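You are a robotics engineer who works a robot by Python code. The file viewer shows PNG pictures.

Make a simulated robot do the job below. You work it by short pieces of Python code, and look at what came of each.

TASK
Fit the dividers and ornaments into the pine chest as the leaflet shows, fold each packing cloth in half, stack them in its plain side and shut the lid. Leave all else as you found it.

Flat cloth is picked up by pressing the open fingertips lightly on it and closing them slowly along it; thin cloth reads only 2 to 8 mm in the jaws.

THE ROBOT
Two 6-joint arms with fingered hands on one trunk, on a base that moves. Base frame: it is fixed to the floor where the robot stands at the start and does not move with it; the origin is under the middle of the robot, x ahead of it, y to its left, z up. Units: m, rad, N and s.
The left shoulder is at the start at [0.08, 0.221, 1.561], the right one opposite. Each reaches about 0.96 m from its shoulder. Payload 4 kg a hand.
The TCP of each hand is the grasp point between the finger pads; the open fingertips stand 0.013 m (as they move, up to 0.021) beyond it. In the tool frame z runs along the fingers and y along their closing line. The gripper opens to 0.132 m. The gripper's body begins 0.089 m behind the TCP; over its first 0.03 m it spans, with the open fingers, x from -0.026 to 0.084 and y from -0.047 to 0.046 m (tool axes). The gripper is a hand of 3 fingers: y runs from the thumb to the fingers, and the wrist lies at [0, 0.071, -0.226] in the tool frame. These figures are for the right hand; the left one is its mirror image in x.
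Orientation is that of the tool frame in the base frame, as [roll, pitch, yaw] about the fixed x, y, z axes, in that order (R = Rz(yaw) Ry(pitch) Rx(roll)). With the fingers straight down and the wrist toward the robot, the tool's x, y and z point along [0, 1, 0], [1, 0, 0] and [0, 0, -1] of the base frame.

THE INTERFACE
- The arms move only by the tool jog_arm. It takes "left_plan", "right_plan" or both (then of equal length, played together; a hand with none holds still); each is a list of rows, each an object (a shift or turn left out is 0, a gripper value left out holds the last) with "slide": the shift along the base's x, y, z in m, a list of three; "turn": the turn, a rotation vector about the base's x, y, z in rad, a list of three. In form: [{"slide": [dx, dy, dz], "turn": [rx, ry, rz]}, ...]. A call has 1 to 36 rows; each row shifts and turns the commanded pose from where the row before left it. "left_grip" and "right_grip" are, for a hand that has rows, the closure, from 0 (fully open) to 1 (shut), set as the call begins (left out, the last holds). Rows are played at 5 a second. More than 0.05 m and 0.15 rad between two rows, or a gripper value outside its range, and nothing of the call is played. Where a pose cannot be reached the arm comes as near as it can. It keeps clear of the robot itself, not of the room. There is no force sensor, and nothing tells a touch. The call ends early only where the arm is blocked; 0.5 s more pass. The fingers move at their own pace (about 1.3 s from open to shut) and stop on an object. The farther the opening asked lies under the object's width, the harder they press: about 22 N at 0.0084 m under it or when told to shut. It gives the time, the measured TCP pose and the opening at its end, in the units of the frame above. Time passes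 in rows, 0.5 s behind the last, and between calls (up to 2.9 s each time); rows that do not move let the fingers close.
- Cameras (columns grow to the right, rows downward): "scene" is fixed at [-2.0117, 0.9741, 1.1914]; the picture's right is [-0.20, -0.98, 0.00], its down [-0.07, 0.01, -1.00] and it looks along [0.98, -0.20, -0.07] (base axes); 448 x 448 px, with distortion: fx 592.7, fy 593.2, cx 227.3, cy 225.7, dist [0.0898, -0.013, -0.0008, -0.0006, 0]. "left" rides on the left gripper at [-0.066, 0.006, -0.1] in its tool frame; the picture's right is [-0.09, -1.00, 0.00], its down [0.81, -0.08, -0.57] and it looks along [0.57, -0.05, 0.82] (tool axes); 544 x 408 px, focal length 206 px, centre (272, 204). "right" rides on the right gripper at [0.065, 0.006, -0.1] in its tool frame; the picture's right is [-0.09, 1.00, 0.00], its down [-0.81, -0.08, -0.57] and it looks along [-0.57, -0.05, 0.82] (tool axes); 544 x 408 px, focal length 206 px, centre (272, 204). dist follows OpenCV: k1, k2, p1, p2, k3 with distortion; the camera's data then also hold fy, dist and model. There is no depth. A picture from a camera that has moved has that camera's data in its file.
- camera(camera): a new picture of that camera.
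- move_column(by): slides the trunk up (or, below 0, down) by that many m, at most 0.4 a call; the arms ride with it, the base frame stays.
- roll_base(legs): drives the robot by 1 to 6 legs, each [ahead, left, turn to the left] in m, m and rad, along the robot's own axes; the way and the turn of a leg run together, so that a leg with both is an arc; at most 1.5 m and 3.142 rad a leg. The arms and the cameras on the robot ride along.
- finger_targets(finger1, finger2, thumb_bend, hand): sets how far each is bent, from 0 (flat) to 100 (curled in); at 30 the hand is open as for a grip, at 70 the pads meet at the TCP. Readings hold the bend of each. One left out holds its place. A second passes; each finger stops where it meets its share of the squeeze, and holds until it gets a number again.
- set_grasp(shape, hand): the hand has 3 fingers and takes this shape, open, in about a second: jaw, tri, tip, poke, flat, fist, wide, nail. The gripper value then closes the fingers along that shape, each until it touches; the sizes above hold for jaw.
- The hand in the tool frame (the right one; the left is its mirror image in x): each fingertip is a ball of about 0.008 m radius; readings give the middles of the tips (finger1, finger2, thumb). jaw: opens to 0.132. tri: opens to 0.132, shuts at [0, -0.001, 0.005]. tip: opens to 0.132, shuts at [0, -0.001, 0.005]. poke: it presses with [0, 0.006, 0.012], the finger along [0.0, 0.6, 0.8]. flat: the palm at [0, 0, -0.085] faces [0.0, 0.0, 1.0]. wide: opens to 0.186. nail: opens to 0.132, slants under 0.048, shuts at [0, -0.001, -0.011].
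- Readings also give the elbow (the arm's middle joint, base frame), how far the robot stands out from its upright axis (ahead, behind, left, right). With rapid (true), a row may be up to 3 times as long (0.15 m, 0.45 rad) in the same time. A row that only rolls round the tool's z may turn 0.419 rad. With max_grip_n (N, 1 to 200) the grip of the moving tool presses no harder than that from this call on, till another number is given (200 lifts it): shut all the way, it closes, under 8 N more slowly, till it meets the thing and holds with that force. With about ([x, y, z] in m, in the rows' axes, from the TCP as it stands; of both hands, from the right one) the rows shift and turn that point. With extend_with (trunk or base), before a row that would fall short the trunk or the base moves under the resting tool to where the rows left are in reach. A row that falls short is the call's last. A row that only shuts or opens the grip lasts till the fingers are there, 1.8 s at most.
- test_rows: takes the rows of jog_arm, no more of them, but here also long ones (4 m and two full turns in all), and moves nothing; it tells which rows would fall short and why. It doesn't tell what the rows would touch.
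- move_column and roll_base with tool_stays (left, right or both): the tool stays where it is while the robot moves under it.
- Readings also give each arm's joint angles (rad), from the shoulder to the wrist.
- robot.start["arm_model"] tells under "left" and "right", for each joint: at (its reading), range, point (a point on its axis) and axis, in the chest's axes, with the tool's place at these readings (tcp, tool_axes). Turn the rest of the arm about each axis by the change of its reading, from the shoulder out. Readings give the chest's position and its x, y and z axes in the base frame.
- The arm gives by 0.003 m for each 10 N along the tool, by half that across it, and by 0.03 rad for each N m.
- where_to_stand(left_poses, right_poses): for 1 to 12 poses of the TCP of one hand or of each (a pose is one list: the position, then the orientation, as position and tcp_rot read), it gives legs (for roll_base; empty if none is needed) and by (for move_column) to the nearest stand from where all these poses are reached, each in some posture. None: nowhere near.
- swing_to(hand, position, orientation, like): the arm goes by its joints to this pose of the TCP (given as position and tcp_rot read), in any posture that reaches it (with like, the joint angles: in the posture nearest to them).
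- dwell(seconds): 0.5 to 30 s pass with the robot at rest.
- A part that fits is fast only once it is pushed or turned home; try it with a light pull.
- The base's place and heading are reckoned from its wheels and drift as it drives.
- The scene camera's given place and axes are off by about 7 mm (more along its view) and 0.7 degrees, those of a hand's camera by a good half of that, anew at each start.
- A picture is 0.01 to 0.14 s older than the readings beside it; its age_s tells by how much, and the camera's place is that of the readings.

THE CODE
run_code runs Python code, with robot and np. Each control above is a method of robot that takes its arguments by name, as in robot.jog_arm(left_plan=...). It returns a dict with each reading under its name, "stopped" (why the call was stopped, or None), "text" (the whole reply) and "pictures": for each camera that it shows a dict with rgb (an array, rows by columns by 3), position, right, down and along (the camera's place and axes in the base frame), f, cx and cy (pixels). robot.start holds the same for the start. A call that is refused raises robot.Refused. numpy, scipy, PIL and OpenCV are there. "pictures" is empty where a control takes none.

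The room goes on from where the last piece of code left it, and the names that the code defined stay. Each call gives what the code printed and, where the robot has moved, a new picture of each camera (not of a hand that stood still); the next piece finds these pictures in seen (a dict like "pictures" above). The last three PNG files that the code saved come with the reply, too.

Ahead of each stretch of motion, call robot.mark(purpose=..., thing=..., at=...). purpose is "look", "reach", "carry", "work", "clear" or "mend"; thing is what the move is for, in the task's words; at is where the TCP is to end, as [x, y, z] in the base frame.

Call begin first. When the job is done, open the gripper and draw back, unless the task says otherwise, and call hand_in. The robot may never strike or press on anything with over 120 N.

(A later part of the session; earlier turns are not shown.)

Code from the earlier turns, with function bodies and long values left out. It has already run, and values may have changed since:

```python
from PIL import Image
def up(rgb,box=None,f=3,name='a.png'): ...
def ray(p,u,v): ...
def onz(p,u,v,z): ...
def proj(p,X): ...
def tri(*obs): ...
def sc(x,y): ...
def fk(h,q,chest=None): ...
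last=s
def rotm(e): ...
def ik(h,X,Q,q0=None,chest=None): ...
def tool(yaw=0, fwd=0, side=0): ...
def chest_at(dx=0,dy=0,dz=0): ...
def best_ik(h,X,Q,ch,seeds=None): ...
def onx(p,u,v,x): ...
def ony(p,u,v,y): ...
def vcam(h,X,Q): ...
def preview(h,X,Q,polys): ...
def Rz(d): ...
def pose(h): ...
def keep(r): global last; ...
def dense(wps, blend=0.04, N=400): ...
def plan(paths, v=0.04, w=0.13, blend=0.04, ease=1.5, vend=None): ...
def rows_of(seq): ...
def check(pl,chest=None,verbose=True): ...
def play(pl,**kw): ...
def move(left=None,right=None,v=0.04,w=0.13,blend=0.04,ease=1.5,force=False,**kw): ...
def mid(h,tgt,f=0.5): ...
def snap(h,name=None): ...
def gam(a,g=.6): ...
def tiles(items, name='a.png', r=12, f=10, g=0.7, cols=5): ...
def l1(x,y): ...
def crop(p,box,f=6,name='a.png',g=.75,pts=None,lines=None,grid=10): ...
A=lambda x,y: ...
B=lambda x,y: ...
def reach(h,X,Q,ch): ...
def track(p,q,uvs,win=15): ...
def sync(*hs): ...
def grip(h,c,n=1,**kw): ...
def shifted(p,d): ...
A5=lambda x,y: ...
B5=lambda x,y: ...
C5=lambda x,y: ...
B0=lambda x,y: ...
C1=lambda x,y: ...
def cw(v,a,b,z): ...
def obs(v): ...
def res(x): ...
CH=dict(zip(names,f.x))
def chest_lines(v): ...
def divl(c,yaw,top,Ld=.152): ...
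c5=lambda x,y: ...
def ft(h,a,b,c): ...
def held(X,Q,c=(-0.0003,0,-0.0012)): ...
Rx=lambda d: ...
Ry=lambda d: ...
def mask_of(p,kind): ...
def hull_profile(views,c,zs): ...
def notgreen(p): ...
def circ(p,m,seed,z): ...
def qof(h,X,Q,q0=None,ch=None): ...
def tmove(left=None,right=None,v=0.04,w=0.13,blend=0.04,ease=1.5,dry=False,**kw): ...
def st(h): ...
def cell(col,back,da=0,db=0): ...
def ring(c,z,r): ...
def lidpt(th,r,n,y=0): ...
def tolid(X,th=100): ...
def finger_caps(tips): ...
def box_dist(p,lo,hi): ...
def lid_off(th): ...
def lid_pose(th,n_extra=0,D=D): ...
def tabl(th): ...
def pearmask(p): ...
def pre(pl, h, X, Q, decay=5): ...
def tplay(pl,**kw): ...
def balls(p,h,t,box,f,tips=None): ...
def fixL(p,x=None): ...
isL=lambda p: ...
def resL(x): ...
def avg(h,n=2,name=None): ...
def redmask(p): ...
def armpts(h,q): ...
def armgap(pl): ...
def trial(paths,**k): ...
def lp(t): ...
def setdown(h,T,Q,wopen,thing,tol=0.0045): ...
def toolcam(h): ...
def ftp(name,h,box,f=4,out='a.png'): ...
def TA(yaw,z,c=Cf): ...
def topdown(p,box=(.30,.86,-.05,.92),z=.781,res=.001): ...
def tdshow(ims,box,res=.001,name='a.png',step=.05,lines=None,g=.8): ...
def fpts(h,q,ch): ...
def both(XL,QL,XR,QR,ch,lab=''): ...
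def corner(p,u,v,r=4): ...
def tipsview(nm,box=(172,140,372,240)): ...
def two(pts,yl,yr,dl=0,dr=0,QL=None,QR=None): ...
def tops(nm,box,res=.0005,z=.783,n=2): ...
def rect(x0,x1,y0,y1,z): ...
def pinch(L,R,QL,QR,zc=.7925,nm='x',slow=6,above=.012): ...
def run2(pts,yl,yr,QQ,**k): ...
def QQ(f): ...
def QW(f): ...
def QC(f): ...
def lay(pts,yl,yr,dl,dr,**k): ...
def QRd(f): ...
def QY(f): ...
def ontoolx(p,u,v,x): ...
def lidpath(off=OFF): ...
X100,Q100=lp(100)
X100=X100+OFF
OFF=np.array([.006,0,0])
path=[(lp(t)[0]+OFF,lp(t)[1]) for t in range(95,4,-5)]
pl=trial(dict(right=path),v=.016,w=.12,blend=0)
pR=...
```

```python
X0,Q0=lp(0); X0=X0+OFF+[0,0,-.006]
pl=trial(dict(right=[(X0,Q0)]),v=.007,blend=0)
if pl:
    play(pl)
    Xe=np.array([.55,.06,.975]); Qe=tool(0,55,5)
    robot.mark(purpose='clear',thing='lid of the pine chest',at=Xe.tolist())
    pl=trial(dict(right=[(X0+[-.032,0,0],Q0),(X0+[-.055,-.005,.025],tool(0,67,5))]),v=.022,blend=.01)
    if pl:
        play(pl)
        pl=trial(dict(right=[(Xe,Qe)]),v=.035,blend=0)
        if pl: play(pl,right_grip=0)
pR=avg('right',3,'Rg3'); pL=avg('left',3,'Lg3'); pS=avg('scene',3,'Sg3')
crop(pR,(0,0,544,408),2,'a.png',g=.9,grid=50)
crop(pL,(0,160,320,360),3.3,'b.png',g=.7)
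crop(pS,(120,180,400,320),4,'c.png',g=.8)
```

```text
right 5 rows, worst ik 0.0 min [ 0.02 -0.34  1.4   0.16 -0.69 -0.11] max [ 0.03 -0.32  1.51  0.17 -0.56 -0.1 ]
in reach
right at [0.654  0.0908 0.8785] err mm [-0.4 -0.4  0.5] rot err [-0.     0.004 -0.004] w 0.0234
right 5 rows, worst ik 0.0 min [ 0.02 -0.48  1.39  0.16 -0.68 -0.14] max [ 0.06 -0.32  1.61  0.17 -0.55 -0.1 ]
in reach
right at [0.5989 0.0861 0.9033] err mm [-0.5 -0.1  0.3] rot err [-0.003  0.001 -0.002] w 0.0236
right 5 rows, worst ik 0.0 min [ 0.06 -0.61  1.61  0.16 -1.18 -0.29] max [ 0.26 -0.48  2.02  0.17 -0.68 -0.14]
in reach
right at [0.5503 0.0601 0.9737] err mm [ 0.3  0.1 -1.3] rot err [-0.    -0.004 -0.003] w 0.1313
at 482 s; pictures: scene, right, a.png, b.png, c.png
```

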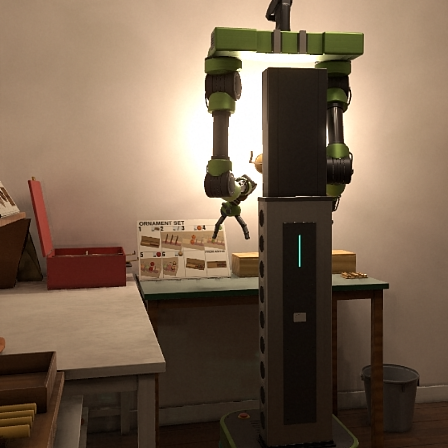

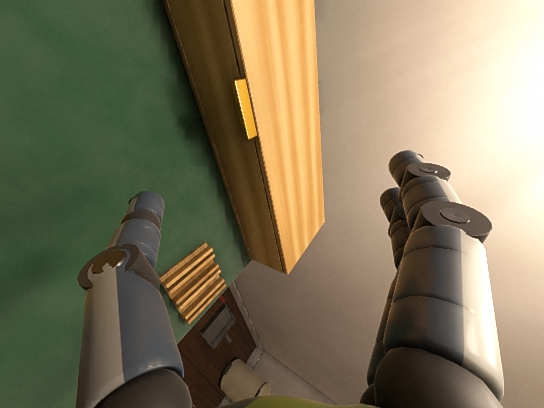

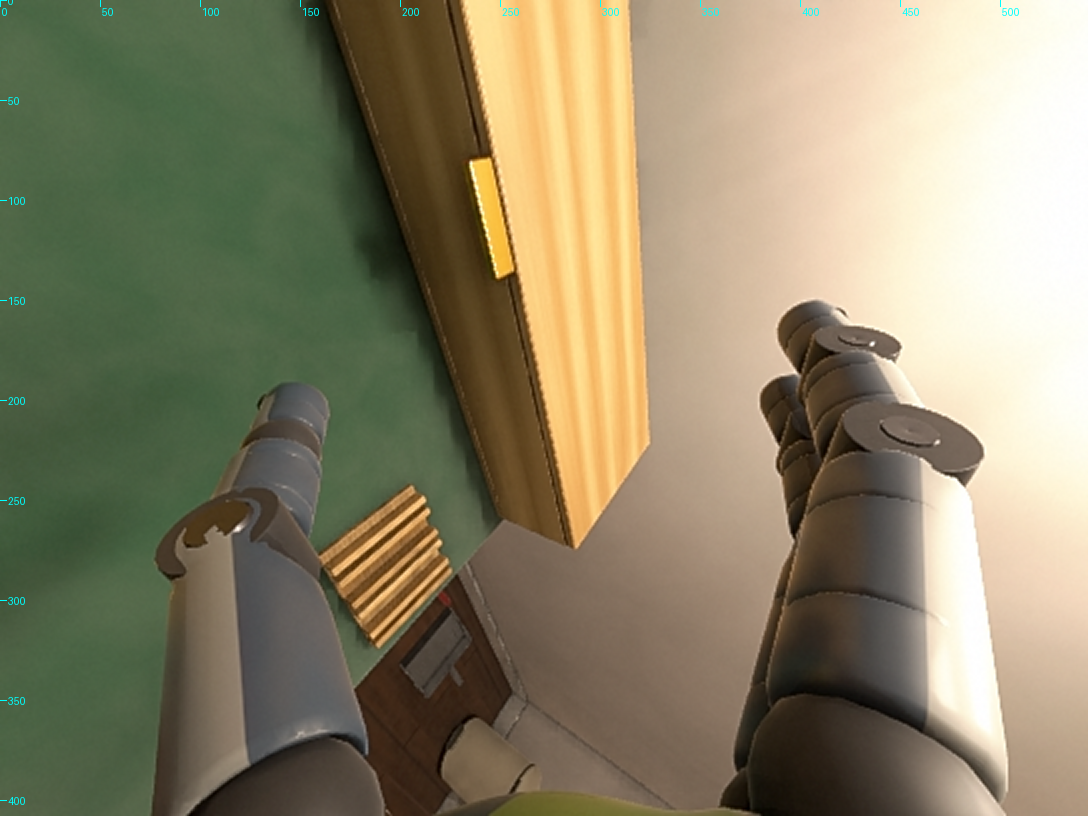

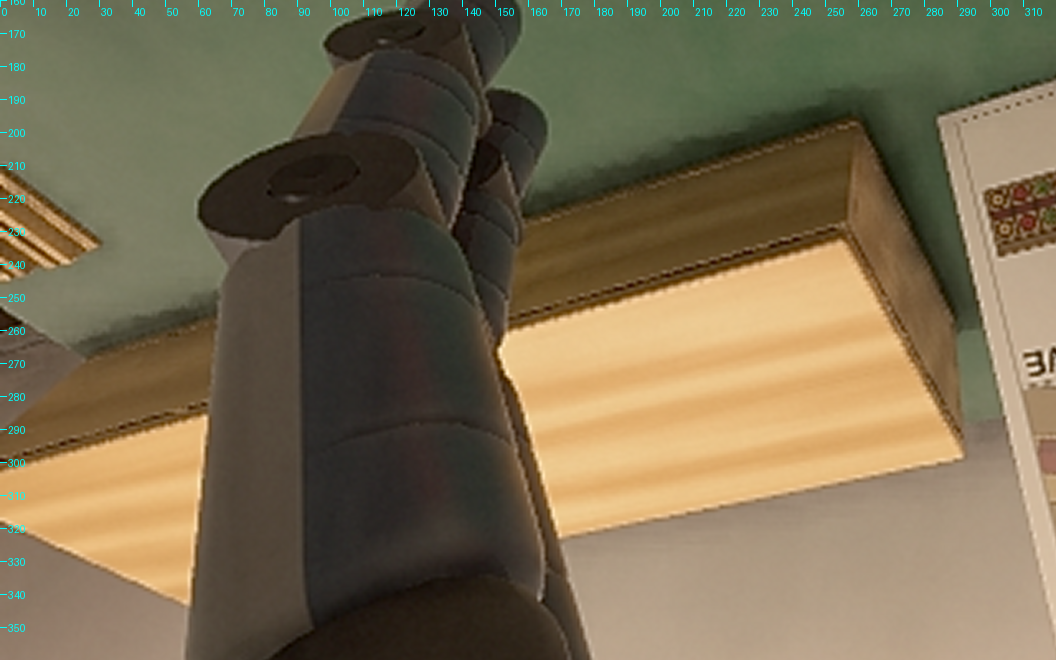

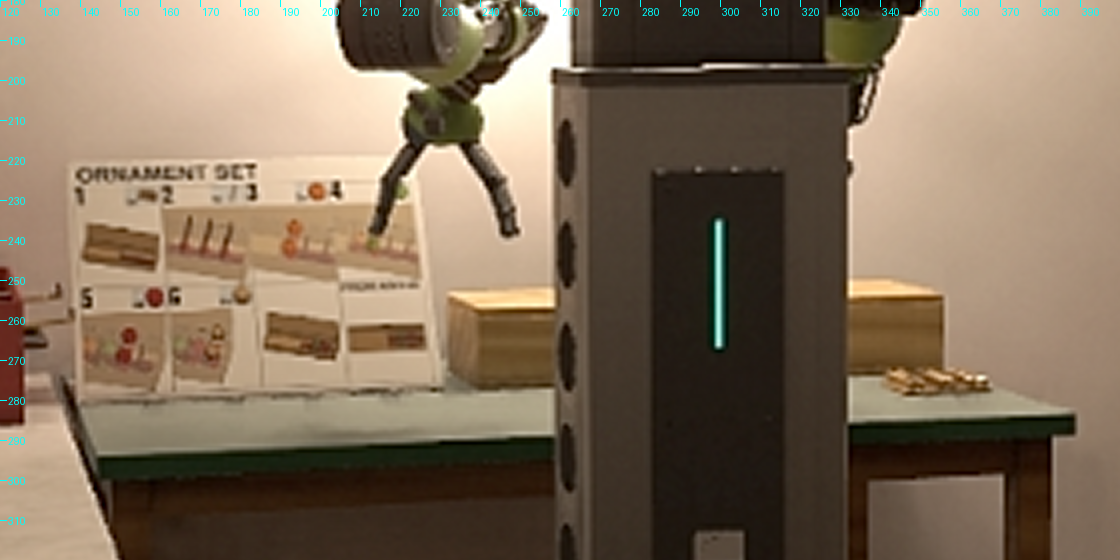

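```python
s0=robot.start['pictures']['scene']['rgb']; s1=np.clip(pS['rgb'],0,255).astype(np.uint8)
im=Image.new('RGB',(1344,672))
im.paste(Image.fromarray(np.array(s0,np.uint8)).resize((672,672),Image.LANCZOS),(0,0)); im.paste(Image.fromarray(s1).resize((672,672),Image.LANCZOS),(672,0)); im.save('a.png')
print(last['left_grip_width'],last['right_grip_width'],last['left_position'],last['right_position'])
```

```text
0.1311 0.1313 [0.5495, 0.4417, 0.9834] [0.5503, 0.0601, 0.9737]
at 482 s; pictures: a.png
```

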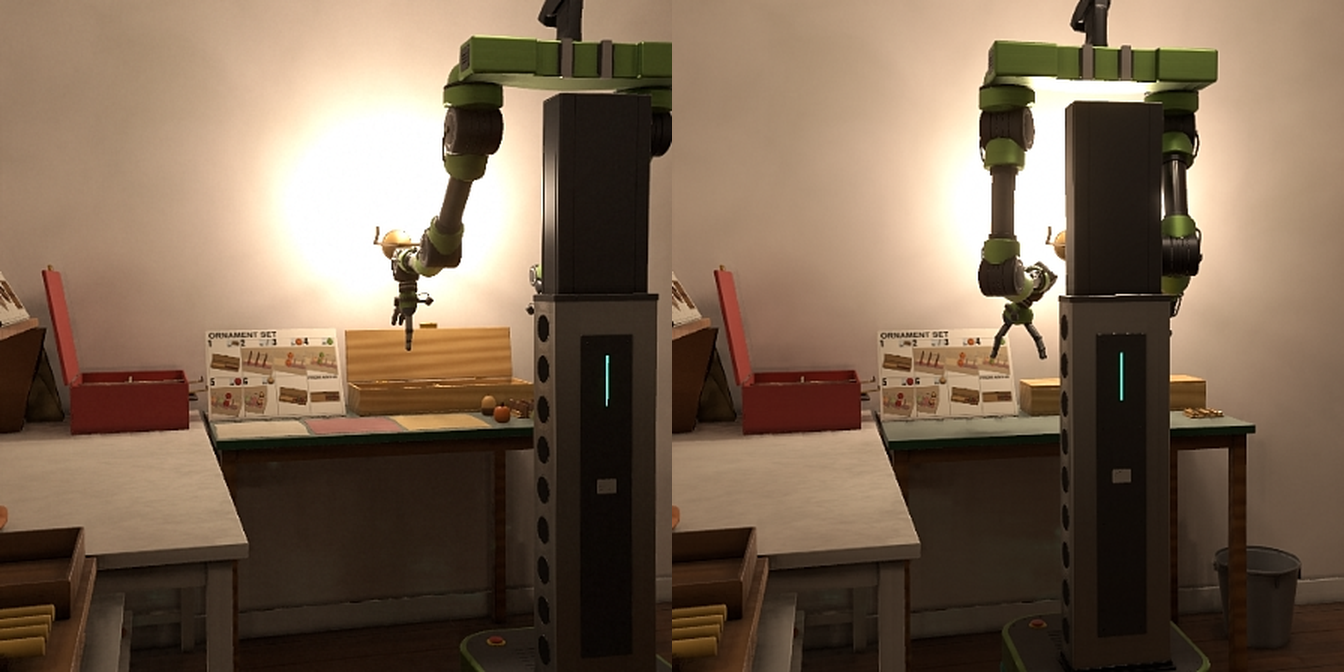

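Request:
hand_in()

```text
Handed in.
```

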